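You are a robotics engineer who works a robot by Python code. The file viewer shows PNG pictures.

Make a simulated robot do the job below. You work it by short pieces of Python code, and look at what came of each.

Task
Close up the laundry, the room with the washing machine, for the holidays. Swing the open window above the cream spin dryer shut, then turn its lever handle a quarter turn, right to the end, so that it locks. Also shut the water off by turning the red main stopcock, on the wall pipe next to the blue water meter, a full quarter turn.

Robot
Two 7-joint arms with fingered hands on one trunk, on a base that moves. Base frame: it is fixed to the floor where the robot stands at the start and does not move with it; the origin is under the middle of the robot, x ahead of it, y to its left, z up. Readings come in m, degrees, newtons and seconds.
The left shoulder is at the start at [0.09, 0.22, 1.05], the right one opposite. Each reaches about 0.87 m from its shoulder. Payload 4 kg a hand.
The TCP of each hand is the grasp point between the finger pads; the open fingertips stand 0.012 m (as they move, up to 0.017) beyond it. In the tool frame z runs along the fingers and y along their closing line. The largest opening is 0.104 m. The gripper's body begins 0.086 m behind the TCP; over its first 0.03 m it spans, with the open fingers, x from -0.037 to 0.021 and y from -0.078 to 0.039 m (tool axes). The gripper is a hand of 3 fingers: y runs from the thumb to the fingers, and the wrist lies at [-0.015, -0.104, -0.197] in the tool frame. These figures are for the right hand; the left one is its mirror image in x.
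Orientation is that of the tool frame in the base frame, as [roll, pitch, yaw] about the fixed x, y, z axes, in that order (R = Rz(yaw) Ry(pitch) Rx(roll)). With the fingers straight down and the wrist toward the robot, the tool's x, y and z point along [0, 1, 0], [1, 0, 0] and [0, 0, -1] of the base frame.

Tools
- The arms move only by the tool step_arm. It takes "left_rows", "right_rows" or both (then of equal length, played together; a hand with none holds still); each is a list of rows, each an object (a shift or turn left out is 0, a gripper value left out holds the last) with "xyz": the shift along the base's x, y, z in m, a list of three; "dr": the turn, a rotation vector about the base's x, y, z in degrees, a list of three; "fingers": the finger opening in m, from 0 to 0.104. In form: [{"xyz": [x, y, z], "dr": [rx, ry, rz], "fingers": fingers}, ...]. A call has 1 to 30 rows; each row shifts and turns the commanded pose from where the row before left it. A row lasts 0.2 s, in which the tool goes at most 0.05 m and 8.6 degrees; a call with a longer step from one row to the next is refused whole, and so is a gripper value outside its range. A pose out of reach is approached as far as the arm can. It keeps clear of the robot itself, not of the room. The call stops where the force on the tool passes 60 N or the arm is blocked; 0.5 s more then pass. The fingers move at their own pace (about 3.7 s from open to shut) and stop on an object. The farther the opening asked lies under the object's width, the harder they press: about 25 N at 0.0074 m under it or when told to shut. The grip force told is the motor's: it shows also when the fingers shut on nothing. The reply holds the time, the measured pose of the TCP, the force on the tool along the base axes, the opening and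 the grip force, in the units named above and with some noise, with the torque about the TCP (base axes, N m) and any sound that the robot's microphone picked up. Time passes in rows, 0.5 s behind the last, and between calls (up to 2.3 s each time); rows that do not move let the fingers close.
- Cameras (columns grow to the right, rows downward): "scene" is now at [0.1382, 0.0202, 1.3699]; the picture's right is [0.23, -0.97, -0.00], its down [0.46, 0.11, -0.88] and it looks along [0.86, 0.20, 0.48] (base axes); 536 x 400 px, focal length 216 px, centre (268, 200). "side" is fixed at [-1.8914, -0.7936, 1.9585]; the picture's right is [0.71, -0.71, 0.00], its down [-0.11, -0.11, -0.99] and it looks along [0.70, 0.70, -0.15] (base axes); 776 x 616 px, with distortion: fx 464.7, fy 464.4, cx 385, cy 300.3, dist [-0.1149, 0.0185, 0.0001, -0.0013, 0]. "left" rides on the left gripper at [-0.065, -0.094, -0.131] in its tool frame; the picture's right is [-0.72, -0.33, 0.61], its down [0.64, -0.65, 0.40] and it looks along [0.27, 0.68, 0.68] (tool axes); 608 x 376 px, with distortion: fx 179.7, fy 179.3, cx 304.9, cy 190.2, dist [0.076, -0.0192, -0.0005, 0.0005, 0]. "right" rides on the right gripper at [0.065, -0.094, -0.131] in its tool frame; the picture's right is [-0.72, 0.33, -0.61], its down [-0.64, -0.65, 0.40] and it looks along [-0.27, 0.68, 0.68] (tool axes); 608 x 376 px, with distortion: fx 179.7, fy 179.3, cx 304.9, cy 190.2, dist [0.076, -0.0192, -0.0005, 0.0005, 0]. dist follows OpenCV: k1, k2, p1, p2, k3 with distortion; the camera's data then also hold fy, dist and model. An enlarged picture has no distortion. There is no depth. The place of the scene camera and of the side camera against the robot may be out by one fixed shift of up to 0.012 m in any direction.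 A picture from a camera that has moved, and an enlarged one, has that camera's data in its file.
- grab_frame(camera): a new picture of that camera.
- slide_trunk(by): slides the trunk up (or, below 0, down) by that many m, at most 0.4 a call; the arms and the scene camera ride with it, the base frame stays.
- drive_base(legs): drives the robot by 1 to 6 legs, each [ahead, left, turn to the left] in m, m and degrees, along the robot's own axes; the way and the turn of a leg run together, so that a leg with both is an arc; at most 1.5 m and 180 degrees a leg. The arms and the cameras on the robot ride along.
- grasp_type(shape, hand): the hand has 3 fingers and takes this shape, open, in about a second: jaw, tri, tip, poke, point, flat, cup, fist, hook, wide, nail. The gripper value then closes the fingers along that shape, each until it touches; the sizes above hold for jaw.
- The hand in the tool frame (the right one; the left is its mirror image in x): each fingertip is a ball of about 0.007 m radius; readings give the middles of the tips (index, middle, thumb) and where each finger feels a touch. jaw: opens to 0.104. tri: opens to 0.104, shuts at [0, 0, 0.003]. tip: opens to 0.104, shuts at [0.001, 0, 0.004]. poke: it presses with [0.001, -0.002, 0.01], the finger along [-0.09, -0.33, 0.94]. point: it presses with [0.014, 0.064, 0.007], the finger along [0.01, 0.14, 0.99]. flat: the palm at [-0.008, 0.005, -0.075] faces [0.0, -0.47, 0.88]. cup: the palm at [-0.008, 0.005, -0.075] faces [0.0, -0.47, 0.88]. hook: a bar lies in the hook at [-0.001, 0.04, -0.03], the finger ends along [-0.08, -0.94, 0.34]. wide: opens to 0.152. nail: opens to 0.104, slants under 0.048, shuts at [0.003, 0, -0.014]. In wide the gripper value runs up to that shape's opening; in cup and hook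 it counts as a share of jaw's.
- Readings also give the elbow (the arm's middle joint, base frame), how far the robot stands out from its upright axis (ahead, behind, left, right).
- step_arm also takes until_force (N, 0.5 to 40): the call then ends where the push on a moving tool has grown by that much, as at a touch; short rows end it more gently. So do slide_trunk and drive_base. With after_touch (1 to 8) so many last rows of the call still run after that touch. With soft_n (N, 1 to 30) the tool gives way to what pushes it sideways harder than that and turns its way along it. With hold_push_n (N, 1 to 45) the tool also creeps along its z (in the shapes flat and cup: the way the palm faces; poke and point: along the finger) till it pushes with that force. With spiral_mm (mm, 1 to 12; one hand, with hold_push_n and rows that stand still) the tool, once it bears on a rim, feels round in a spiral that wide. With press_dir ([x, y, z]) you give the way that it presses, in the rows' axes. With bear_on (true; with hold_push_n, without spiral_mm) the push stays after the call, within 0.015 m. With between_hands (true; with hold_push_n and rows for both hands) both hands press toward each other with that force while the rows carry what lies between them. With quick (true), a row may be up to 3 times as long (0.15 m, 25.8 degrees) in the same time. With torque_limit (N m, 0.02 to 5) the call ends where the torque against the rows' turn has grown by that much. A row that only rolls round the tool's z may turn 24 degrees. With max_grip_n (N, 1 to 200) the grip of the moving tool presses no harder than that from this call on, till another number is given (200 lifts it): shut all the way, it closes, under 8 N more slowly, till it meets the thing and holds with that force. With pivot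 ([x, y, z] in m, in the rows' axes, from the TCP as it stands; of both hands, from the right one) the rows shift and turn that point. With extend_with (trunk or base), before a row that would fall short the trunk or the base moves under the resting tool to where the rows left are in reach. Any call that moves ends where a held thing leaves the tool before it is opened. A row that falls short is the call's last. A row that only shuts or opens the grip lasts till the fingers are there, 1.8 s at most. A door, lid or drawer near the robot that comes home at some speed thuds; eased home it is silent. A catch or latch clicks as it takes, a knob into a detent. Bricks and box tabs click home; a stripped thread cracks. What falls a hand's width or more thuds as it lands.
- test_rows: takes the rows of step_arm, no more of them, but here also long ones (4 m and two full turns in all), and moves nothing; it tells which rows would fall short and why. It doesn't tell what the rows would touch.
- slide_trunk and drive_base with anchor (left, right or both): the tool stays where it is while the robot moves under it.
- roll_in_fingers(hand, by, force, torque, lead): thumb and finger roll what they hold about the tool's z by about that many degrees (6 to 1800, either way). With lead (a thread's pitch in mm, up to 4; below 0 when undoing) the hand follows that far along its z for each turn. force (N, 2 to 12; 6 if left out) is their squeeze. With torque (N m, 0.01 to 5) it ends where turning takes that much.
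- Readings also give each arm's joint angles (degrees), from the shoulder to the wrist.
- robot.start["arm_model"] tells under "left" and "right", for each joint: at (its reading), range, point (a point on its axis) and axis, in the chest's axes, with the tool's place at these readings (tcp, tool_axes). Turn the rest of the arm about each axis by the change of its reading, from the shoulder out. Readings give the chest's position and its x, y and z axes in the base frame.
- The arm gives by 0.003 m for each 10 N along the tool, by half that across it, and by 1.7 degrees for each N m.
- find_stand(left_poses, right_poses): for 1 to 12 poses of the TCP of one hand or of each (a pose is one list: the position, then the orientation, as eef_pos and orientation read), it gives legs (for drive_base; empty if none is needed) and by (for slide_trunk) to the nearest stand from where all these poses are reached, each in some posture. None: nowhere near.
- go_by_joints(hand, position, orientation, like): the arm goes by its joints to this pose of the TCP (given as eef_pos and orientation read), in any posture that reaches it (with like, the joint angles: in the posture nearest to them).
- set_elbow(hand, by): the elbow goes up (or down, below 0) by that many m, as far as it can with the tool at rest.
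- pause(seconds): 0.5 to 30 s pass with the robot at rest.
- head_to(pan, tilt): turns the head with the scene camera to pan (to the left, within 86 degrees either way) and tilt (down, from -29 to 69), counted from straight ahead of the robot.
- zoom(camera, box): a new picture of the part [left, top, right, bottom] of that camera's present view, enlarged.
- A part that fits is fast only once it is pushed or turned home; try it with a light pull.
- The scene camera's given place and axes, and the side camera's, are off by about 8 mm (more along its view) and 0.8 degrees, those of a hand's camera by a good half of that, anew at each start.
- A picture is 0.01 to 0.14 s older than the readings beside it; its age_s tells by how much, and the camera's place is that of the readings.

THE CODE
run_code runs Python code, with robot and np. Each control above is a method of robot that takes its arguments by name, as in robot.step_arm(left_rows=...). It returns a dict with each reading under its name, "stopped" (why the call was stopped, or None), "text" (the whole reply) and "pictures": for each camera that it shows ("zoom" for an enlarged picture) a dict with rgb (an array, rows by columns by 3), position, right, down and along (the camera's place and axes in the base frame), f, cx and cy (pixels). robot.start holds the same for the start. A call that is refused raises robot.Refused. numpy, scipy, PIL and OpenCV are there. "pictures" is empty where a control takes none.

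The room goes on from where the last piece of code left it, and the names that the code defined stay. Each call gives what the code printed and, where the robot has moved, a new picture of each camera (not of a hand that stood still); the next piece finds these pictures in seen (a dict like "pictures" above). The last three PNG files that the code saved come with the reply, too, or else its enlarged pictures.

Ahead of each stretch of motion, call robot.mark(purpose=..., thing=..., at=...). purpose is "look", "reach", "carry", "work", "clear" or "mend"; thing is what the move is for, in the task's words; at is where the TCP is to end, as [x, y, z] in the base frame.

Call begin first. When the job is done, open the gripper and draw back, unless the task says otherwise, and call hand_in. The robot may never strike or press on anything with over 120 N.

Request:
begin()

```text
The code runs in /workdir/runs/start0.
time: 0.0
left_eef_pos: [0.5564, 0.255, 1.1291]
left_orientation: [-179.9, 0.1, 90.1]
left_contact_force: [2.0, 0.5, 0.3]
left_moment: [0.02, -0.02, -0.03]
left_finger_gap: 0.1034
left_finger_force: 0.0
left_shape: jaw
left_fingertips: [[-0.0064, 0.0588, 0.0038], [0.0115, 0.0589, 0.0046], [-0.0006, -0.0586, 0.0023]]
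left_joint angles: [75.2, 61.2, -17.1, 100.2, 69.0, -114.4, 39.5]
left_elbow: [0.3268, 0.4376, 1.0818]
right_eef_pos: [0.5933, -0.1479, 0.9795]
right_orientation: [-179.9, 0.0, 89.9]
right_contact_force: [0.5, 0.0, 0.4]
right_moment: [0.01, -0.02, -0.02]
right_finger_gap: 0.1036
right_finger_force: 0.0
right_shape: jaw
right_fingertips: [[0.0056, 0.058, 0.0032], [-0.0111, 0.0592, 0.0043], [0.0004, -0.059, 0.0024]]
right_joint angles: [76.0, 60.6, -47.4, 109.1, -114.4, 91.3, -120.2]
right_elbow: [0.3354, -0.4273, 1.0715]
trunk travel left (down, up): [-0.45, 0.49]
robot x, y, heading: [0.0016, 0.0011, 0.1]
stands out: [0.669, 0.343, 0.518, 0.5]
chest position: [0.0024, 0.0003, 1.0335]
chest axes: [[1.0, 0.0, -0.0028], [0.0, 1.0, -0.0003], [0.0028, 0.0003, 1.0]]
head pan, tilt: [13.3, -28.6]
at 0 s; pictures: scene, right, left, side
```

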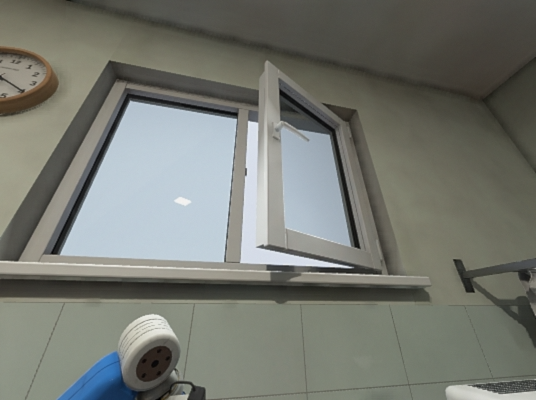

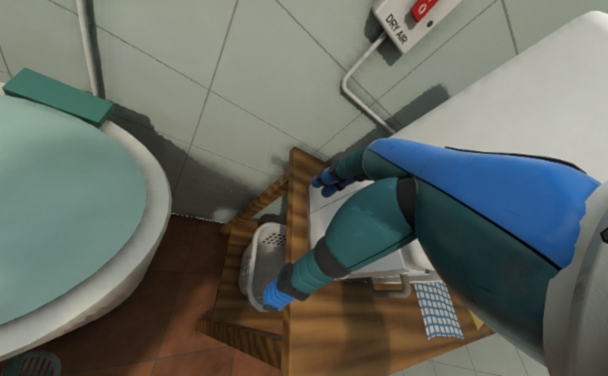

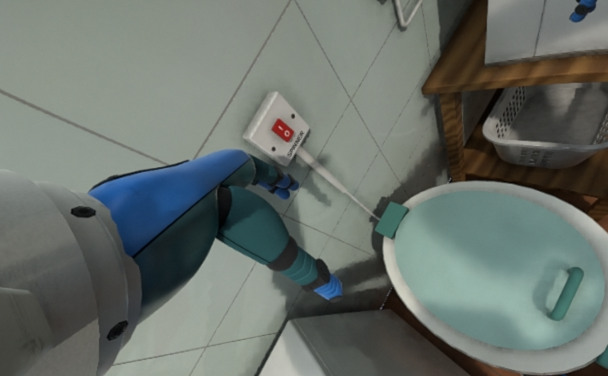

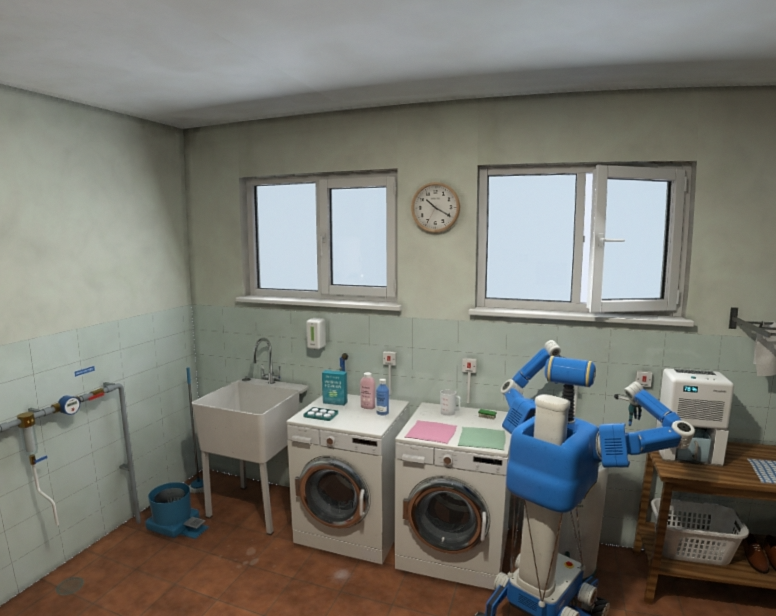

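```python
import json
print(robot.start.keys())
for k,v in robot.start['pictures'].items():
    print(k,{a:b for a,b in v.items() if a!='rgb'})
print(robot.start['arm_model'])
z1=robot.zoom(camera='side',box=[560,140,720,340])
z2=robot.zoom(camera='scene',box=[230,90,330,180])
z3=robot.zoom(camera='side',box=[0,350,140,460])
print(z1['text'])
print({a:b for a,b in z1['pictures']['zoom'].items() if a!='rgb'})
```

```text
dict_keys(['stopped', 'text', 'time', 'left_eef_pos', 'left_orientation', 'left_contact_force', 'left_moment', 'left_finger_gap', 'left_finger_force', 'left_shape', 'left_fingertips', 'left_joint angles', 'left_elbow', 'right_eef_pos', 'right_orientation', 'right_contact_force', 'right_moment', 'right_finger_gap', 'right_finger_force', 'right_shape', 'right_fingertips', 'right_joint angles', 'right_elbow', 'trunk travel left (down, up)', 'robot x, y, heading', 'stands out', 'chest position', 'chest axes', 'head pan, tilt', 'pictures', 'arm_model'])
scene {'position': array([0.1382, 0.0202, 1.3699]), 'right': array([ 2.295e-01, -9.733e-01, -4.000e-04]), 'down': array([ 0.4642,  0.1098, -0.8789]), 'along': array([0.8555, 0.2015, 0.477 ]), 'f': 215.9, 'cx': 268.0, 'cy': 200.0, 'age_s': 0.021}
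right {'position': array([ 0.5003, -0.0827,  1.1116]), 'right': array([ 0.3262, -0.7192,  0.6134]), 'down': array([-0.6523, -0.6409, -0.4047]), 'along': array([ 0.6842, -0.2682, -0.6782]), 'f': 179.7, 'cx': 304.9, 'cy': 190.2, 'fy': 179.3, 'dist': array([ 0.076 , -0.0192, -0.0005,  0.0005,  0.    ]), 'model': 'radial', 'age_s': 0.028}
left {'position': array([0.4613, 0.1889, 1.2608]), 'right': array([-0.3255, -0.7205, -0.6123]), 'down': array([-0.6541,  0.6393, -0.4044]), 'along': array([ 0.6827,  0.2689, -0.6794]), 'f': 179.7, 'cx': 304.9, 'cy': 190.2, 'fy': 179.3, 'dist': array([ 0.076 , -0.0192, -0.0005,  0.0005,  0.    ]), 'model': 'radial', 'age_s': 0.034}
side {'position': array([-1.8914, -0.7936,  1.9585]), 'right': array([ 0.7088, -0.7054,  0.    ]), 'down': array([-0.1062, -0.1067, -0.9886]), 'along': array([ 0.6974,  0.7007, -0.1505]), 'f': 464.7, 'cx': 385.0, 'cy': 300.3, 'fy': 464.4, 'dist': array([-1.149e-01,  1.850e-02,  1.000e-04, -1.300e-03,  0.000e+00]), 'model': 'radial', 'age_s': 0.036}
{'left': {'at': [75.21, 61.24, -17.05, 100.17, 68.95, -114.45, 39.55], 'range': [[-66.0, 170.0], [-23.0, 147.0], [-147.0, 147.0], [2.0, 144.0], [-164.0, 164.0], [-115.0, 115.0], [-172.0, 172.0]], 'point': [[0.0671, 0.1547, 0.0011], [0.0871, 0.2202, 0.0159], [0.1538, 0.2891, 0.019], [0.3226, 0.4363, 0.0494], [0.3771, 0.3958, 0.1317], [0.4445, 0.2698, 0.2959], [0.4777, 0.2698, 0.2521]], 'axis': [[0.0008, -0.9553, -0.2958], [0.2526, -0.286, 0.9243], [-0.6948, -0.7184, -0.0324], [0.5697, -0.5224, -0.6345], [-0.3094, 0.579, -0.7544], [-0.506, -0.7719, -0.3848], [-0.6049, -0.0005, 0.7963]], 'slides': [False, False, False, False, False, False, False], 'tcp': [0.5497, 0.2548, 0.099], 'tool_axes': [[-0.0012, 1.0, -0.0004], [1.0, 0.0012, 0.0038], [0.0038, -0.0004, -1.0]]}, 'right':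 {'at': [75.95, 60.55, -47.38, 109.15, -114.42, 91.31, -120.19], 'range': [[-66.0, 170.0], [-23.0, 147.0], [-147.0, 147.0], [2.0, 144.0], [-164.0, 164.0], [-115.0, 115.0], [-172.0, 172.0]], 'point': [[0.0671, -0.1553, 0.001], [0.0871, -0.2207, 0.016], [0.1548, -0.2886, 0.0195], [0.3324, -0.4272, 0.0382], [0.3984, -0.3522, 0.0758], [0.4824, -0.1642, 0.146], [0.5157, -0.1641, 0.1023]], 'axis': [[-0.0008, -0.9554, 0.2953], [-0.2402, -0.2864, -0.9275], [0.7052, -0.7081, 0.0361], [-0.2751, -0.2263, 0.9344], [0.3861, 0.8641, 0.3229], [-0.688, 0.5029, -0.5232], [0.6055, 0.0004, -0.7959]], 'slides': [False, False, False, False, False, False, False], 'tcp': [0.5877, -0.149, -0.0507], 'tool_axes': [[-0.0001, 1.0, 0.0004], [1.0, 0.0001, 0.0046], [0.0046, 0.0004, -1.0]]}}
2.84 times; it has an f, cx and cy of its own
{'position': array([-1.8914, -0.7936,  1.9585]), 'right': array([ 0.7088, -0.7054,  0.    ]), 'down': array([-0.1062, -0.1067, -0.9886]), 'along': array([ 0.6974,  0.7007, -0.1505]), 'f': 1321.7, 'cx': -383.2, 'cy': 494.8, 'age_s': 0.036}
at 0 s; pictures: 002_zoom.png, 003_zoom.png, 004_zoom.png
```

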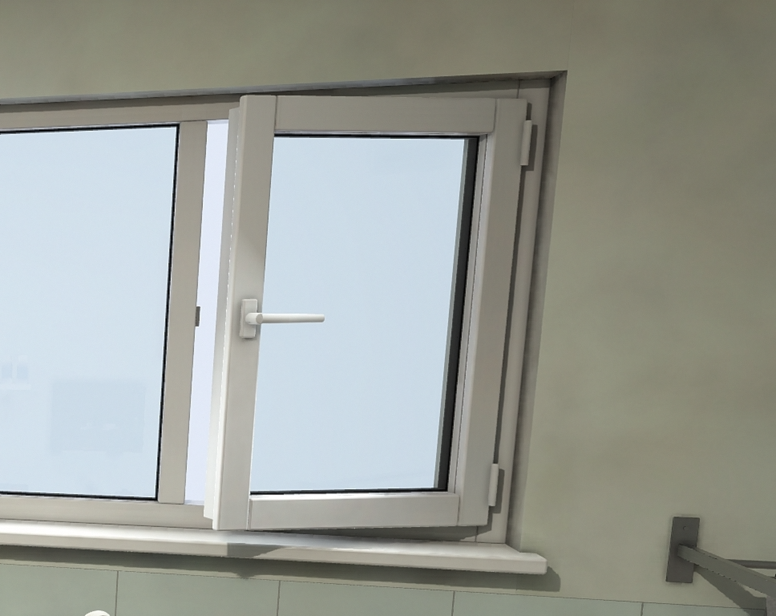

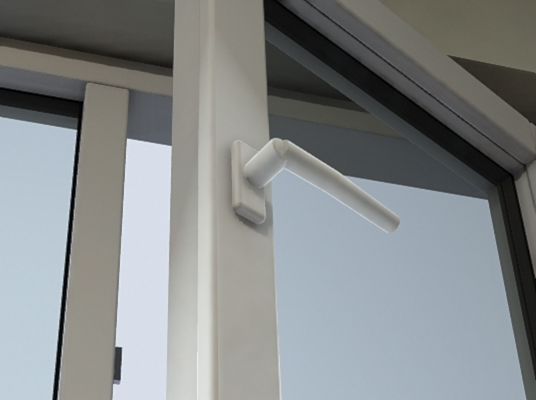

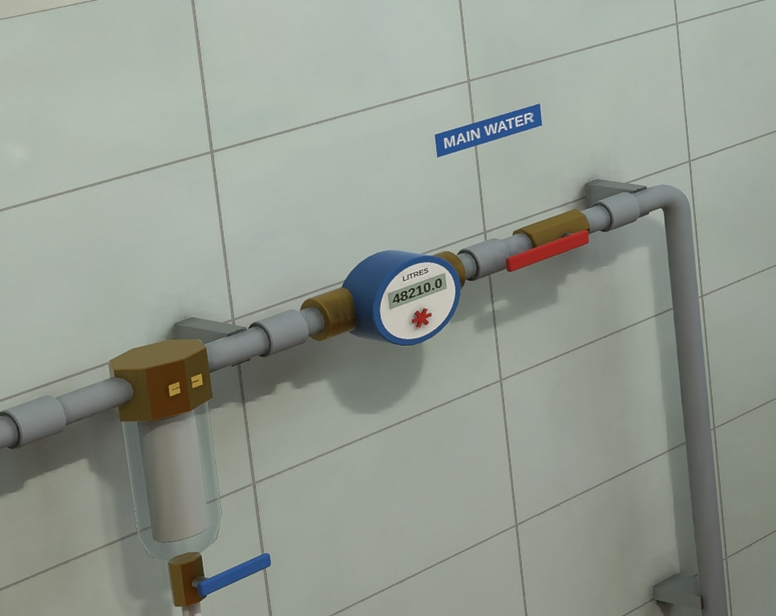

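```python
import cv2
from PIL import Image, ImageDraw
from scipy.spatial.transform import Rotation as Rot
np.set_printoptions(precision=4,suppress=True,linewidth=160)
def ray(c,u,v):
    f=c['f'];fy=c.get('fy',f)
    if 'dist' in c:
        K=np.array([[f,0,c['cx']],[0,fy,c['cy']],[0,0,1.]])
        x,y=cv2.undistortPointsIter(np.array([[[u,v]]],float),K,np.array(c['dist'],float),None,None,(3,100,1e-9))[0,0]
    else: x,y=(u-c['cx'])/f,(v-c['cy'])/fy
    d=np.array(c['right'])*x+np.array(c['down'])*y+np.array(c['along'])
    return np.array(c['position'],float),d/np.linalg.norm(d)
def proj(c,P):
    d=np.array(P,float)-np.array(c['position'])
    x,y,z=d@c['right'],d@c['down'],d@c['along']
    x/=z;y/=z
    if 'dist' in c:
        k1,k2,p1,p2,k3=c['dist'];r=x*x+y*y;s=1+k1*r+k2*r*r+k3*r**3
        x,y=x*s+2*p1*x*y+p2*(r+2*x*x),y*s+p1*(r+2*y*y)+2*p2*x*y
    return np.array([c['cx']+c['f']*x,c['cy']+c.get('fy',c['f'])*y])
def tri(*rs):
    A=np.zeros((3,3));b=np.zeros(3)
    for o,d in rs:
        M=np.eye(3)-np.outer(d,d);A+=M;b+=M@o
    P=np.linalg.solve(A,b)
    return P,[round(float(np.linalg.norm(np.cross(P-o,d))),4) for o,d in rs]
def hit(r,p0,n):
    o,d=r;n=np.array(n,float);return o+d*((np.array(p0)-o)@n)/(d@n)
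def Z(cam,box): return robot.zoom(camera=cam,box=box)['pictures']['zoom']
S0=robot.start['pictures']
zs_win=z1['pictures']['zoom'];zc_h=z2['pictures']['zoom'];zs_v=z3['pictures']['zoom']
zs_h=Z('side',[585,215,645,265])
zc_low=Z('scene',[245,190,405,310])
zc_up=Z('scene',[235,45,375,165])
```

```text
at 0 s; pictures: 005_zoom.png, 006_zoom.png, 007_zoom.png
```

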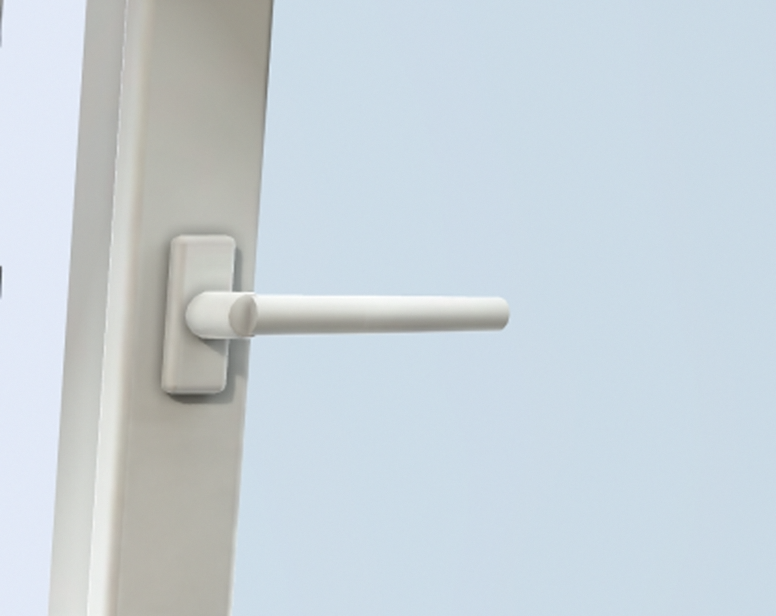

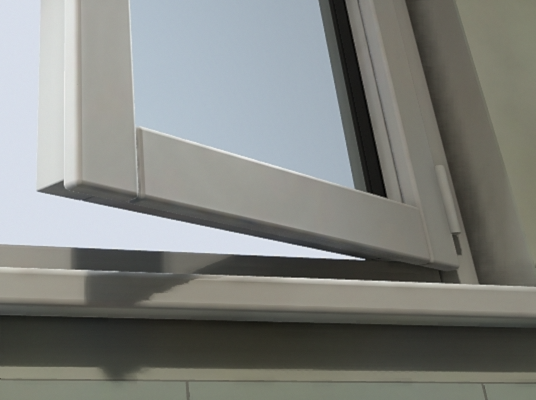

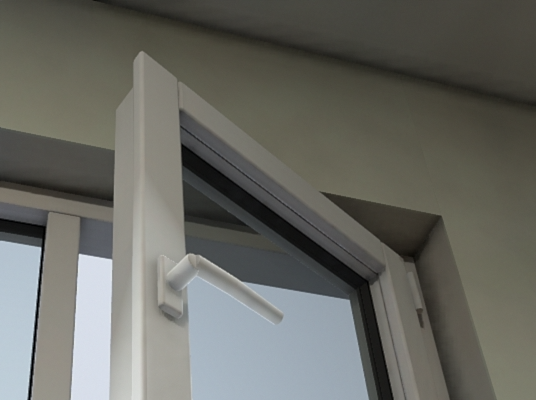

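```python
sc,sd=S0['scene'],S0['side']
pts={
'hub_end':[(zs_h,243,315),(zc_h,281,149)],
'tip':[(zs_h,505,313),(zc_h,393,224)],
'neck_base':[(zs_h,203,315),(zc_h,253,177)],
'sash_bl':[(zs_win,219,529),(zc_low,79,186)],
'sash_tl':[(zs_win,247,96),(zc_up,142,52)],
'hinge_low_top':[(zs_win,496,464),(zc_low,440,166)],
'hinge_low_bot':[(zs_win,492,506),(zc_low,456,233)],
'hinge_up_top':[(zs_win,528,120),(zc_up,411,272)],
'hinge_up_bot':[(zs_win,524,165),(zc_up,420,309)],
'recess_tr':[(zs_win,567,71),(zc_up,441,215)],
'recess_tl':[(sd,477,165),(sc,110,60)],
'sill_r':[(zs_win,546,559),(sc,430,277)],
'strike':[(zs_win,198,316),(zc_h,118,365)],
'clock':[(sd,435,208),(sc,-1,80)],
'inner_bl':[(zs_win,250,499),(zc_low,138,128)],
'inner_br':[(zs_win,459,497),(zc_low,420,208)],
}
P={}
for k,v in pts.items():
    P[k],e=tri(*[ray(*a) for a in v]);print(k,P[k],e)
```

```text
hub_end [0.6242 0.0891 1.9138] [0.0034, 0.0034]
tip [0.7202 0.0141 1.9146] [0.0014, 0.0014]
neck_base [0.6451 0.1136 1.9133] [0.0033, 0.0033]
sash_bl [0.6329 0.1382 1.5212] [0.0022, 0.0022]
sash_tl [0.6357 0.1429 2.3081] [0.0022, 0.0022]
hinge_low_top [ 1.0407 -0.2083  1.6391] [0.0005, 0.0005]
hinge_low_bot [ 1.04   -0.2081  1.5595] [0.0006, 0.0006]
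hinge_up_top [ 1.0455 -0.2051  2.2709] [0.0025, 0.0025]
hinge_up_bot [ 1.0462 -0.2054  2.1909] [0.0021, 0.0021]
recess_tr [ 1.0107 -0.2621  2.3472] [0.0013, 0.0013]
recess_tl [0.4981 0.8174 2.3504] [0.0073, 0.0073]
sill_r [ 0.9585 -0.3161  1.4827] [0.0007, 0.0007]
strike [0.8478 0.2863 1.9135] [0.0036, 0.0036]
clock [0.3713 1.0402 2.0948] [0.003, 0.003]
inner_bl [0.6727 0.0999 1.5776] [0.0029, 0.0029]
inner_br [ 0.987  -0.1646  1.5774] [0.0001, 0.0001]
at 0 s; pictures: none, as the robot has not moved
```

```python
za=Z('side',[295,205,365,275])
zb=Z('side',[420,400,776,616])
zs_v2=Z('side',[72,375,122,413])
```

```text
at 0 s; pictures: 008_zoom.png, 009_zoom.png, 010_zoom.png
```

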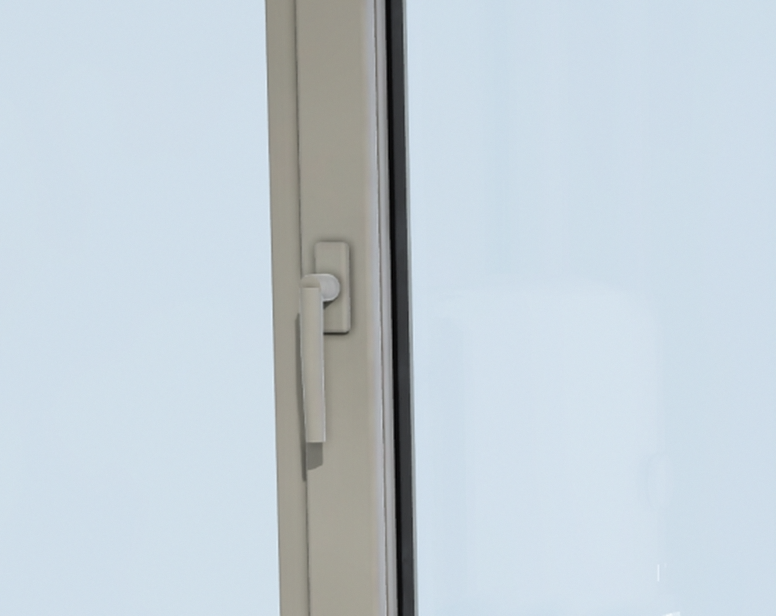

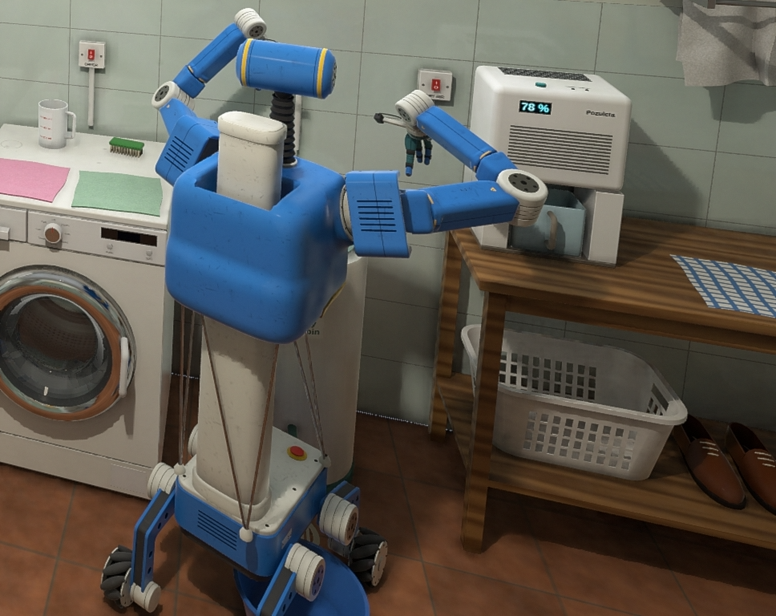

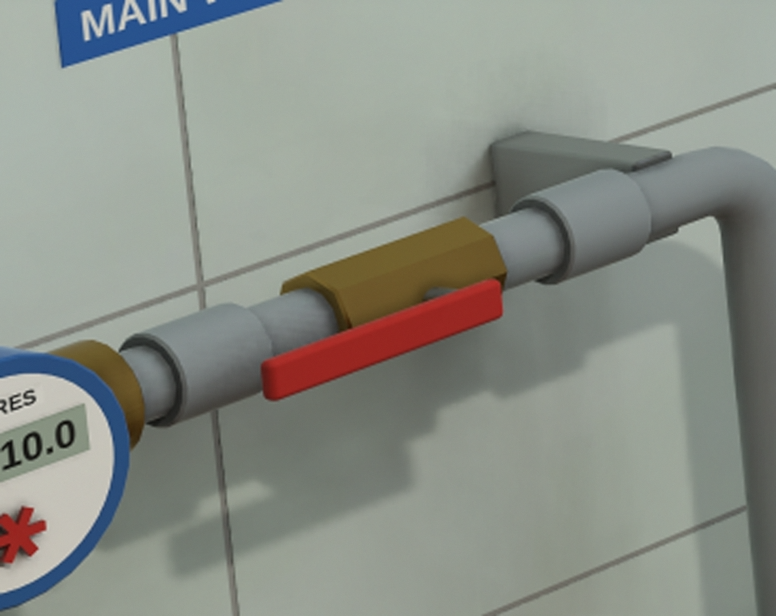

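```python
zk=Z('side',[460,540,640,616])
for nm,(u,v) in {'wheel_RL':(122,608),'wheel_FR':(368,588),'table_leg':(472,551),'table_leg_back':(437,440),'washer_fr':(150,500),'wallfloor':(360,414)}.items():
    print(nm,hit(ray(zb,u,v),[0,0,0],[0,0,1]))
for h in (0.2,0.25,0.3,0.35):
    print(h,[hit(ray(zb,u,v),[0,0,h],[0,0,1]) for u,v in [(235,580),(320,552),(368,605)]])
for nm,(u,v) in {'w1_fl':(293,543),'w1_fr':(383,563),'w2_fl':(396,569),'sinkleg':(270,533),'sinkleg2':(209,516),'pipefoot':(139,521),'leftwallfloor':(0,605),'leftwallfloor2':(100,541),'mop':(175,535),'drain':(68,586)}.items():
    print(nm,hit(ray(sd,u,v),[0,0,0],[0,0,1]))
```

```text
wheel_RL [-0.2668  0.1857 -0.    ]
wheel_FR [ 0.2194 -0.2214  0.    ]
table_leg [ 0.5291 -0.3768  0.    ]
table_leg_back [ 0.9099 -0.1908 -0.    ]
washer_fr [0.0735 0.3139 0.    ]
wallfloor [0.8611 0.0197 0.    ]
0.2 [array([-0.1902, -0.0581,  0.2   ]), array([ 0.0232, -0.1658,  0.2   ]), array([-0.0402, -0.2947,  0.2   ])]
0.25 [array([-0.2386, -0.079 ,  0.25  ]), array([-0.0312, -0.1836,  0.25  ]), array([-0.0929, -0.3089,  0.25  ])]
0.3 [array([-0.287 , -0.0999,  0.3   ]), array([-0.0856, -0.2015,  0.3   ]), array([-0.1455, -0.3231,  0.3   ])]
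0.35 [array([-0.3354, -0.1208,  0.35  ]), array([-0.1401, -0.2193,  0.35  ]), array([-0.1982, -0.3373,  0.35  ])]
w1_fl [-0.48    1.4533  0.    ]
w1_fr [-0.1986  0.9224  0.    ]
w2_fl [-0.1812  0.8311  0.    ]
sinkleg [-0.5331  1.642   0.    ]
sinkleg2 [-0.7507  2.0925 -0.    ]
pipefoot [-1.1488  2.3524  0.    ]
leftwallfloor [-2.006  2.033  0.   ]
leftwallfloor2 [-1.4203  2.2883 -0.    ]
mop [-1.0154  2.0374  0.    ]
drain [-1.6755  1.9638  0.    ]
at 0 s; pictures: 011_zoom.png
```

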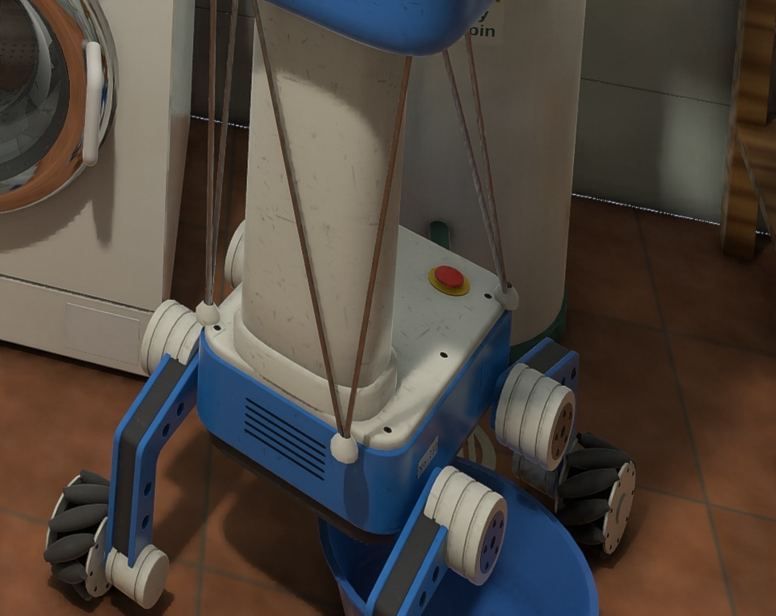

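```python
zk2=Z('side',[520,570,620,616])
zk3=Z('side',[460,560,540,616])
zr=Z('right',[0,200,260,376])
```

```text
at 0 s; pictures: 012_zoom.png, 013_zoom.png, 014_zoom.png
```

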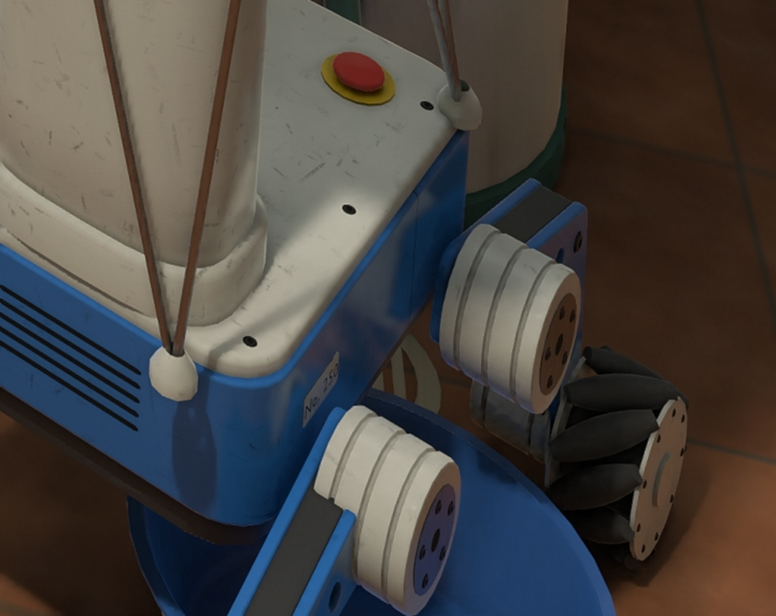

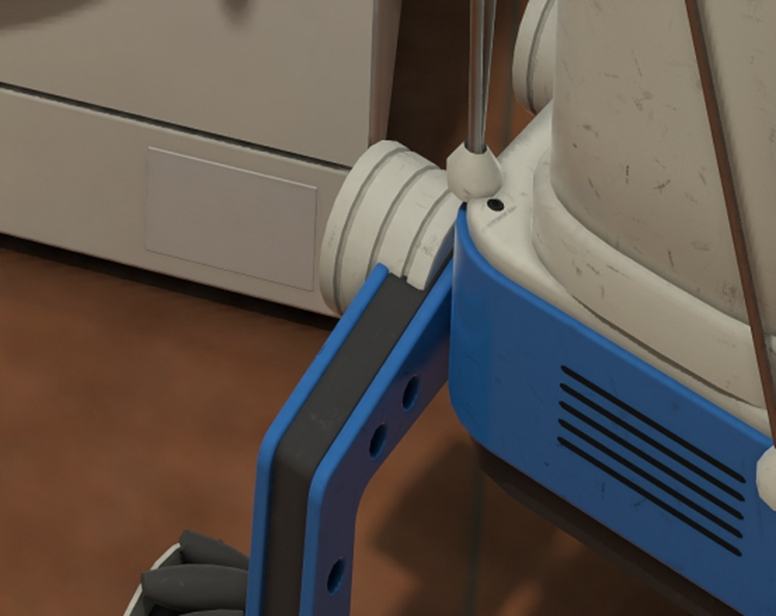

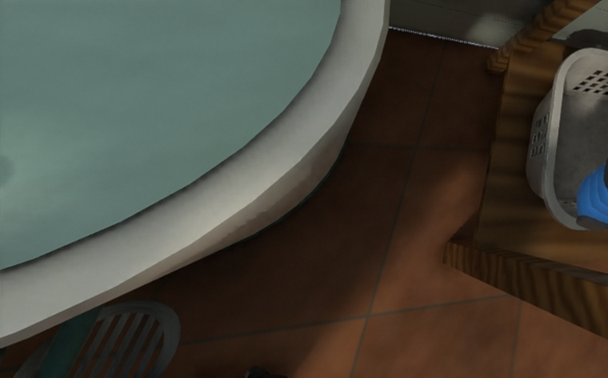

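```python
from scipy.optimize import least_squares
AM=robot.start['arm_model']
def fk(hand,q):
    m=AM[hand];R=np.eye(3);t=np.zeros(3);ps=[]
    for i in range(7):
        p=np.array(m['point'][i]);a=np.array(m['axis'][i]);a=a/np.linalg.norm(a)
        ps.append(R@p+t)
        Ri=Rot.from_rotvec(a*np.radians(q[i]-m['at'][i])).as_matrix()
        t=R@(p-Ri@p)+t;R=R@Ri
    return R@np.array(m['tcp'])+t,R@np.array(m['tool_axes']).T,np.array(ps)
def rpy(R): return Rot.from_matrix(R).as_euler('xyz',degrees=True)
def Rm(o): return Rot.from_euler('xyz',o,degrees=True).as_matrix()
def RV(a,deg): a=np.array(a,float);return Rot.from_rotvec(a/np.linalg.norm(a)*np.radians(deg)).as_matrix()
def frame(z,y):
    z=np.array(z,float);z/=np.linalg.norm(z);y=np.array(y,float);y=y-z*(y@z);y/=np.linalg.norm(y)
    return np.array([np.cross(y,z),y,z]).T
def hd(a): return np.array([np.cos(np.radians(a)),np.sin(np.radians(a)),0])
UP=np.array([0,0,1.])
def ik(hand,p,R,q0,w=1e-4):
    lo,hi=np.array(AM[hand]['range']).T
    q0=np.clip(q0,lo+.1,hi-.1)
    def f(q):
        a,B,_=fk(hand,q)
        return np.r_[a-p,0.2*Rot.from_matrix(B@R.T).as_rotvec(),w*np.radians(q-q0)]
    s=least_squares(f,q0,bounds=(lo,hi),x_scale=50)
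    return s.x,np.linalg.norm(s.fun[:6])
H=np.array([1.043,-0.207,1.914]);hub=np.array([0.630,0.095,1.914])
n0=hd(50);l0=hd(-40)
g0=hub+0.07*l0;R0=frame(n0,UP)
Rs=RV(UP,-24.6);g1=H+Rs@(g0-H);R1=Rs@R0;hub1=H+Rs@(hub-H);n1=Rs@n0
Rt=RV(n1,90);g2=hub1+Rt@(g1-hub1);R2=Rt@R1
poses=[(g0-0.06*n0,R0),(g0,R0),(g1,R1),(g2,R2)]
L=[list(map(float,np.r_[p,rpy(R)])) for p,R in poses]
print(np.array(L))
print(robot.find_stand(left_poses=L)['text'])
print(robot.find_stand(right_poses=L)['text'])
rng=np.random.default_rng(0)
for dz in (0.49,):
  ch=np.array([0.0024,0,1.0335+dz])
  for p,R in poses:
    print(p)
    for k in range(8):
        lo,hi=np.array(AM['left']['range']).T
        q,e=ik('left',p-ch,R,rng.uniform(lo,hi))
        if e<0.003: print('  ',q.round(0),round(e,4),fk('left',q)[2][3]+ch)
```

```text
solution.py:74: UserWarning: Gimbal lock detected. Setting third angle to zero since it is not possible to uniquely determine all angles.
[[   0.6451    0.004     1.914    90.        0.      140.    ]
 [   0.6836    0.05      1.914    90.        0.      140.    ]
 [   0.8232    0.1763    1.914    90.        0.      115.4   ]
 [   0.7932    0.2395    1.844  -154.6     -90.        0.    ]]
legs: [[0.15, -0.225, 0.0], [0.0, 0.0, -30.0]]
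by: 0.4
legs: [[0.0, 0.0, 90.0]]
by: 0.4
[0.6451 0.004  1.914 ]
   [ 135.   16. -104.   50. -164.  100. -103.] 0.0 [0.3126 0.1142 1.761 ]
   [ 105.  -21.   23.   50. -116.  -63.   46.] 0.0 [0.3331 0.0101 1.5828]
   [ 106.  -23.   28.   50. -122.  -61.   47.] 0.0 [0.326  0.0021 1.5833]
   [ 104.  -19.   18.   50. -112.  -64.   45.] 0.0 [0.338  0.0161 1.5831]
   [ 135.   16. -104.   50. -164.  100. -103.] 0.0 [0.3126 0.1142 1.761 ]
   [ 135.   16. -104.   50. -164.  100. -103.] 0.0 [0.3126 0.1142 1.761 ]
[0.6836 0.05   1.914 ]
   [ 101.   -9.    8.   48.   80.   65. -133.] 0.0 [0.3663 0.0587 1.5887]
   [111.  15. -53.  49. -38. -90.  57.] 0.0 [0.3796 0.1449 1.668 ]
   [117.  19. -70.  49. -21. -93.  64.] 0.0 [0.3673 0.1523 1.699 ]
   [143. -23. 133.  48. 136. -52.  91.] 0.0 [ 0.255  -0.0245  1.6888]
   [ 107.   11.  -41.   48.  130.   86. -127.] 0.0 [0.3847 0.1335 1.6453]
[0.8232 0.1763 1.914 ]
   [118.  -7.  93.  43. 147. -14. 122.] 0.0 [0.3571 0.0744 1.6574]
   [ 100.    1.   37.   43.   76.   22. -119.] 0.0 [0.3927 0.1255 1.6034]
   [ 130.   31. -129.   43.   18.  -54.  114.] 0.0 [0.3408 0.2117 1.7521]
   [  96.   18.  -10.   42.  119.   39. -115.] 0.0 [0.4045 0.1987 1.6099]
   [ 129.   32. -126.   43. -164.   54.  -68.] 0.0 [0.3429 0.2161 1.7494]
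   [ 103.   -2.   49.   43. -119.  -18.   65.] 0.0 [0.3861 0.1097 1.6106]
[0.7932 0.2395 1.844 ]
   [105.  59. -61.  65.  63. -38. -58.] 0.0 [0.3321 0.378  1.6856]
   [146.  12. 147.  64. 118.  38.  11.] 0.0 [0.279  0.127  1.7987]
   [  90.   20.   18.   64. -164.   66.   82.] 0.0 [0.409  0.236  1.5812]
   [102.  57. -55.  65.  61. -41. -60.] 0.0 [0.3396 0.3757 1.6741]
at 0 s; pictures: scene, side
```

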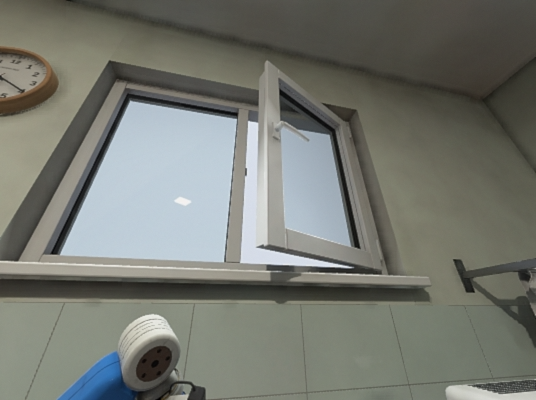

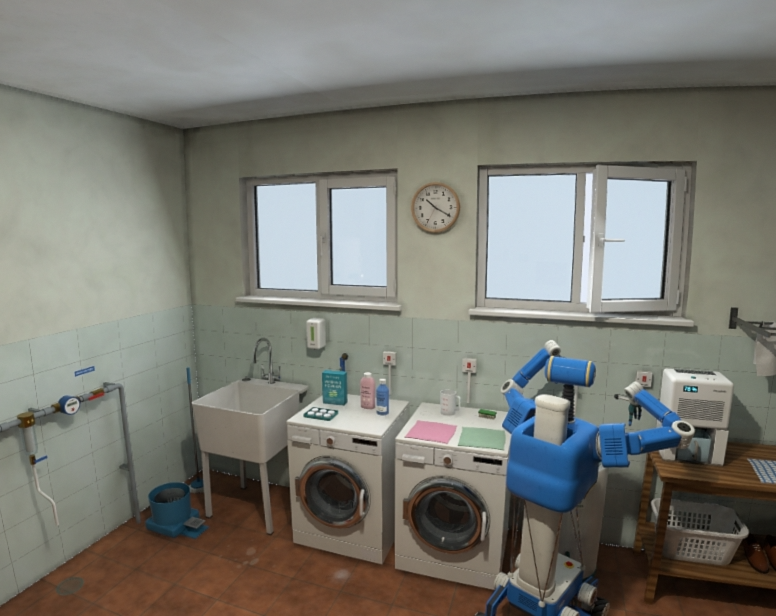

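```python
import warnings;warnings.filterwarnings('ignore')
def row(dp,dR,f=None):
    r={'xyz':[float(x) for x in dp],'dr':[float(x) for x in Rot.from_matrix(dR).as_rotvec(degrees=True)]}
    if f is not None:r['fingers']=float(f)
    return r
def rows_of(ps,fs=None):
    return [row(b[0]-a[0],b[1]@a[1].T,None if fs is None else fs[i]) for i,(a,b) in enumerate(zip(ps[:-1],ps[1:]))]
def ease(n,k=0.25):
    t=(np.arange(n)+.5)/n;v=np.minimum(1,np.minimum(t,1-t)/k);return np.r_[0,np.cumsum(v)/v.sum()]
def lin(a,b,n,ctrl=None,k=0.25):
    rv=Rot.from_matrix(b[1]@a[1].T).as_rotvec();c=(a[0]+b[0])/2 if ctrl is None else np.array(ctrl)
    return [((1-s)**2*a[0]+2*s*(1-s)*c+s*s*b[0],Rot.from_rotvec(rv*s).as_matrix()@a[1]) for s in ease(n,k)]
def arc(a,c,ax,deg,n,k=1e-3):
    return [(c+RV(ax,deg*s)@(a[0]-c),RV(ax,deg*s)@a[1]) for s in ease(n,k)]
def pose(r,h): return np.array(r[h+'_eef_pos']),Rm(r[h+'_orientation'])
st=robot.start
for dz in (0.48,):
  for yo in (0,-10):
    D=np.array([0,0,dz]);Rg=RV(UP,yo)@R0
    pre=(g0-0.08*Rg[:,2]-D,Rg)
    A=lin(pose(st,'left'),pre,10)+[(g0-D,Rg)]
    A+=arc(A[-1],H-D,UP,-26,5)[1:]
    A+=arc(A[-1],hub1-D,n1,95,12)[1:]
    print(dz,yo,len(A));print(robot.test_rows(left_rows=rows_of(A))['text'])
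    pr=pose(st,'right');B=lin(pr,(np.array([0.48,-0.30,0.88]),pr[1]),8);B+=[B[-1]]*(len(A)-len(B))
    print(robot.test_rows(left_rows=rows_of(A),right_rows=rows_of(B))['text'])
for e in (2,10,20,30,43,50):
    q=np.array(AM['left']['at']);q[3]=e;_,_,ps=fk('left',q);print(e,np.linalg.norm(ps[5]-ps[1]))
```

```text
0.48 0 29
every row is in reach
left fingertips at the last pose, as now bent (base frame): [[0.826, 0.199, 1.355], [0.828, 0.198, 1.372], [0.775, 0.304, 1.372]]
every row is in reach
left fingertips at the last pose, as now bent (base frame): [[0.826, 0.199, 1.355], [0.828, 0.198, 1.372], [0.775, 0.304, 1.372]]
right fingertips at the last pose, as now bent (base frame): [[0.537, -0.295, 0.879], [0.538, -0.312, 0.878], [0.42, -0.301, 0.88]]
0.48 -10 29
every row is in reach
left fingertips at the last pose, as now bent (base frame): [[0.825, 0.199, 1.355], [0.83, 0.199, 1.371], [0.775, 0.304, 1.371]]
every row is in reach
left fingertips at the last pose, as now bent (base frame): [[0.825, 0.199, 1.355], [0.83, 0.199, 1.371], [0.775, 0.304, 1.371]]
right fingertips at the last pose, as now bent (base frame): [[0.537, -0.295, 0.879], [0.538, -0.312, 0.878], [0.42, -0.301, 0.88]]
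2 0.6409878480198555
10 0.6428339567196661
20 0.6407378663502931
30 0.6337653740616852
43 0.6175027163939082
50 0.6054401517609312
at 0 s; pictures: scene, side
```

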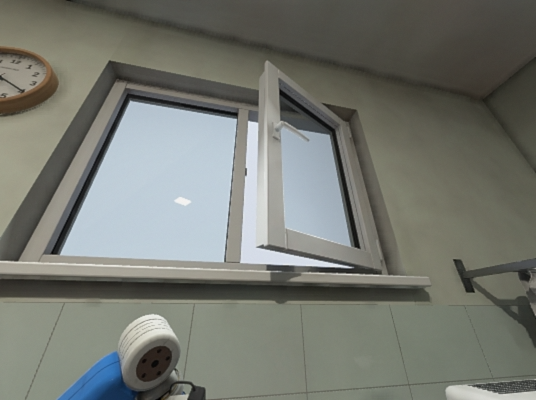

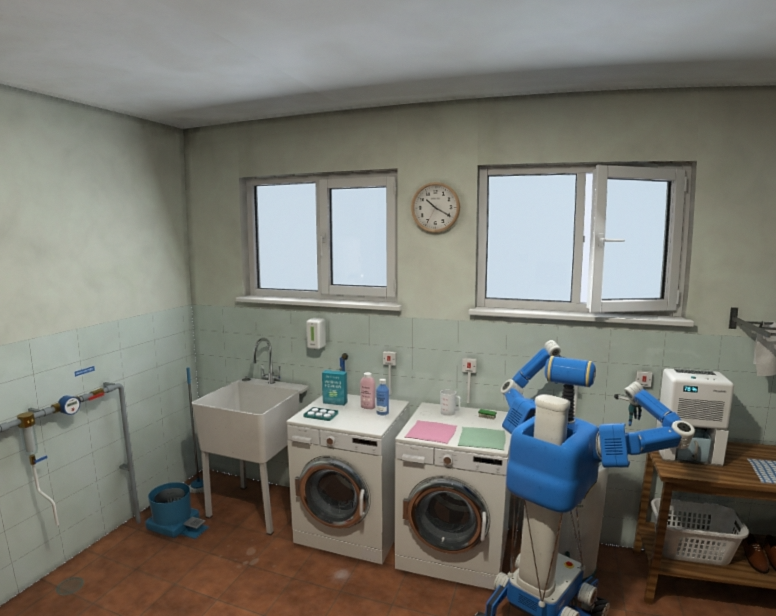

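```python
D=np.array([0,0,0.48])
pre=(g0-0.08*R0[:,2]-D,R0)
robot.mark(purpose='reach',thing='lever handle of the open window',at=[float(x) for x in g0-0.08*R0[:,2]])
A=lin(pose(st,'left'),pre,16,k=0.2)
r=robot.step_arm(left_rows=rows_of(A,np.linspace(0.10,0.06,16)))
print(r['text'])
if not r['stopped']:
    zc_mid=robot.grab_frame(camera='scene')['pictures']['scene'];lm=robot.grab_frame(camera='left')['pictures']['left'];r_mid=r
    Image.fromarray(zc_mid['rgb']).save('mid_scene.png');Image.fromarray(lm['rgb']).save('mid_left.png')
    r=robot.slide_trunk(by=0.4);print(r['stopped'])
    if not r['stopped']: r=robot.slide_trunk(by=min(0.08,r['trunk travel left (down, up)'][1]))
    print(r['text'])
```

```text
time: 4.5
left_eef_pos: [0.631, -0.0095, 1.434]
left_orientation: [90.1, -0.2, 140.2]
left_contact_force: [-0.8, -0.6, -0.6]
left_moment: [-0.01, 0.03, 0.01]
left_finger_gap: 0.0595
left_finger_force: 0.0
left_shape: jaw
left_fingertips: [[-0.0058, 0.0372, 0.0044], [0.0108, 0.0371, 0.0039], [-0.0006, -0.0383, 0.0031]]
left_joint angles: [131.3, 15.9, -88.9, 50.5, 1.6, -101.7, 68.3]
left_elbow: [0.3243, 0.1213, 1.2591]
right_eef_pos: [0.5928, -0.1486, 0.9794]
right_orientation: [-179.9, 0.0, 89.9]
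right_contact_force: [0.2, 0.3, 0.1]
right_moment: [-0.02, -0.01, -0.02]
right_finger_gap: 0.1036
right_finger_force: 0.0
right_shape: jaw
right_fingertips: [[0.0056, 0.058, 0.0032], [-0.0111, 0.0592, 0.0043], [0.0004, -0.059, 0.0024]]
right_joint angles: [76.0, 60.4, -47.4, 109.1, -114.4, 91.4, -120.2]
right_elbow: [0.3357, -0.427, 1.0722]
left joints allow a turn about the tool's z of: [110.0, -10.0]
trunk travel left (down, up): [-0.45, 0.49]
robot x, y, heading: [0.0016, 0.0011, 0.1]
stands out: [0.669, 0.343, 0.316, 0.501]
chest position: [0.0035, -0.0009, 1.0344]
chest axes: [[1.0, 0.0, -0.0028], [0.0, 1.0, 0.0014], [0.0028, -0.0014, 1.0]]
head pan, tilt: [13.3, -28.6]
None
time: 11.3
left_eef_pos: [0.6309, -0.0095, 1.9146]
left_orientation: [90.1, -0.1, 140.1]
left_contact_force: [-0.5, -0.1, -0.1]
left_moment: [-0.03, 0.03, -0.05]
left_finger_gap: 0.0595
left_finger_force: 0.0
left_shape: jaw
left_fingertips: [[-0.0058, 0.0372, 0.0044], [0.0108, 0.0371, 0.0039], [-0.0006, -0.0383, 0.0031]]
left_joint angles: [131.9, 16.1, -90.2, 50.9, 3.1, -101.9, 68.9]
left_elbow: [0.3248, 0.1172, 1.7413]
right_eef_pos: [0.5933, -0.15, 1.4583]
right_orientation: [-179.9, 0.0, 89.9]
right_contact_force: [-0.2, -0.7, 0.3]
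right_moment: [-0.03, 0.0, 0.0]
right_finger_gap: 0.1036
right_finger_force: 0.0
right_shape: jaw
right_fingertips: [[0.0056, 0.058, 0.0032], [-0.0111, 0.0592, 0.0043], [0.0004, -0.059, 0.0024]]
right_joint angles: [76.1, 60.6, -47.7, 109.4, -114.3, 91.3, -119.9]
right_elbow: [0.334, -0.4276, 1.553]
trunk travel left (down, up): [-0.93, 0.01]
robot x, y, heading: [0.0016, 0.0011, 0.1]
stands out: [0.669, 0.343, 0.315, 0.502]
chest position: [0.0048, -0.0026, 1.5141]
chest axes: [[1.0, 0.0, -0.0028], [0.0, 1.0, 0.0014], [0.0028, -0.0014, 1.0]]
head pan, tilt: [13.3, -28.6]
at 11 s; pictures: scene, right, left, side, mid_scene.png, mid_left.png
```

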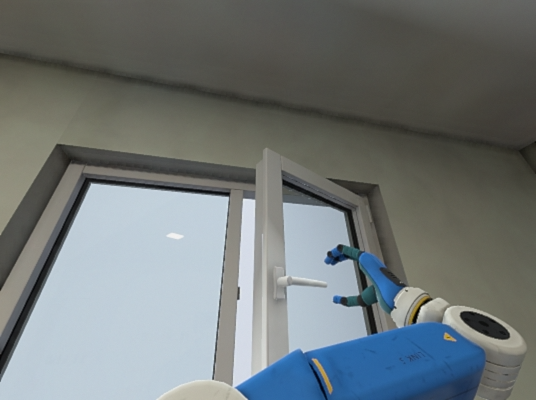

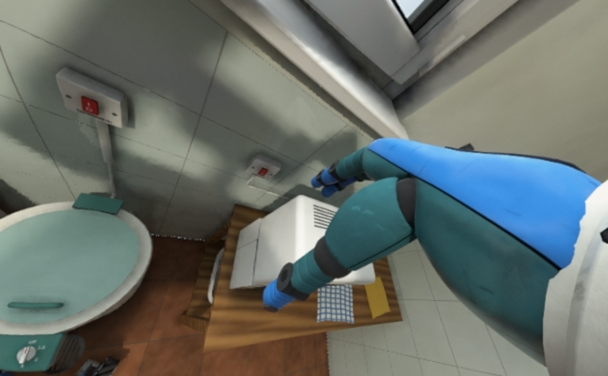

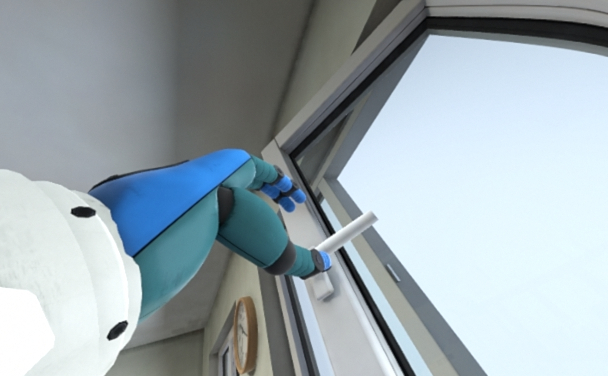

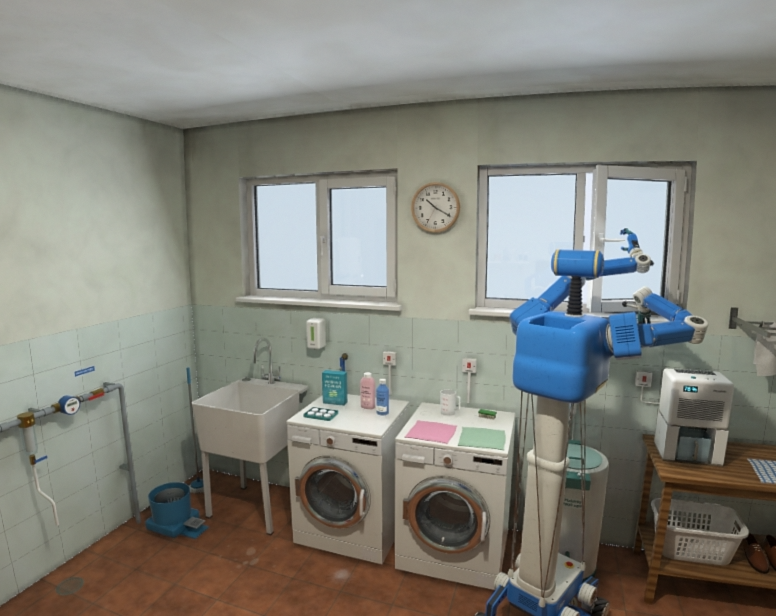

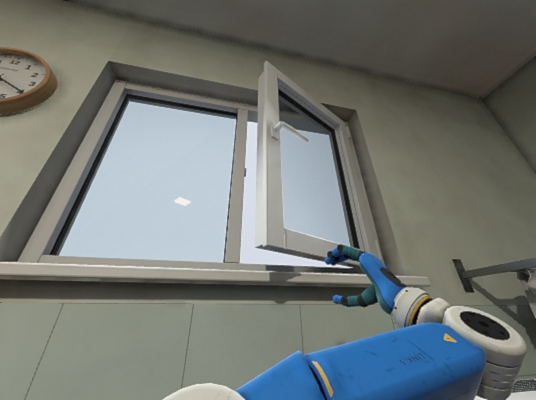

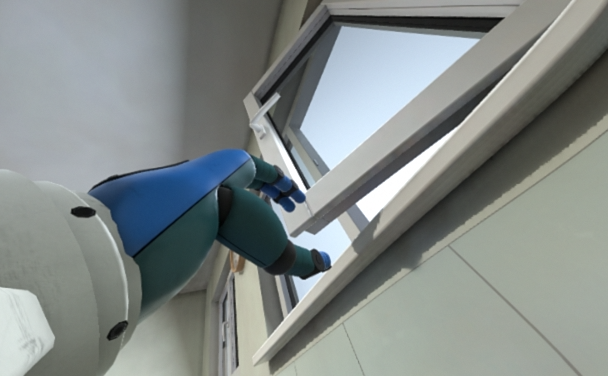

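```python
S1=dict(seen);r1=r
a1=Z('scene',[265,235,365,315])
a2=Z('left',[270,170,400,310])
a3=Z('side',[590,218,650,265])
p,R=pose(r,'left')
for t in r['left_fingertips']:
    w=p+R@np.array(t);print(w,proj(a1,w),proj(a2,w),proj(a3,w))
for k in ('hub_end','tip','neck_base'):
    w=P[k];print(k,proj(a1,w),proj(a2,w),proj(a3,w))
```

```text
[ 0.6383 -0.0098  1.9518] [356.0988 143.7536] [216.1221  73.9795] [447.8531 212.4948]
[0.6252 0.0004 1.9517] [332.086  138.7013] [186.5473  99.3009] [411.8526 212.6729]
[ 0.6333 -0.0075  1.8763] [377.861  334.5986] [281.3834 254.3652] [424.0658 389.1931]
hub_end [129.8415 239.8817] [218.1025 277.5557] [188.5943 298.9705]
tip [312.0193 259.4638] [429.273 125.442] [444.6916 296.4957]
neck_base [ 82.5433 249.2635] [256.9499 284.1711] [148.3439 298.7304]
at 11 s; pictures: 029_zoom.png, 030_zoom.png, 031_zoom.png
```

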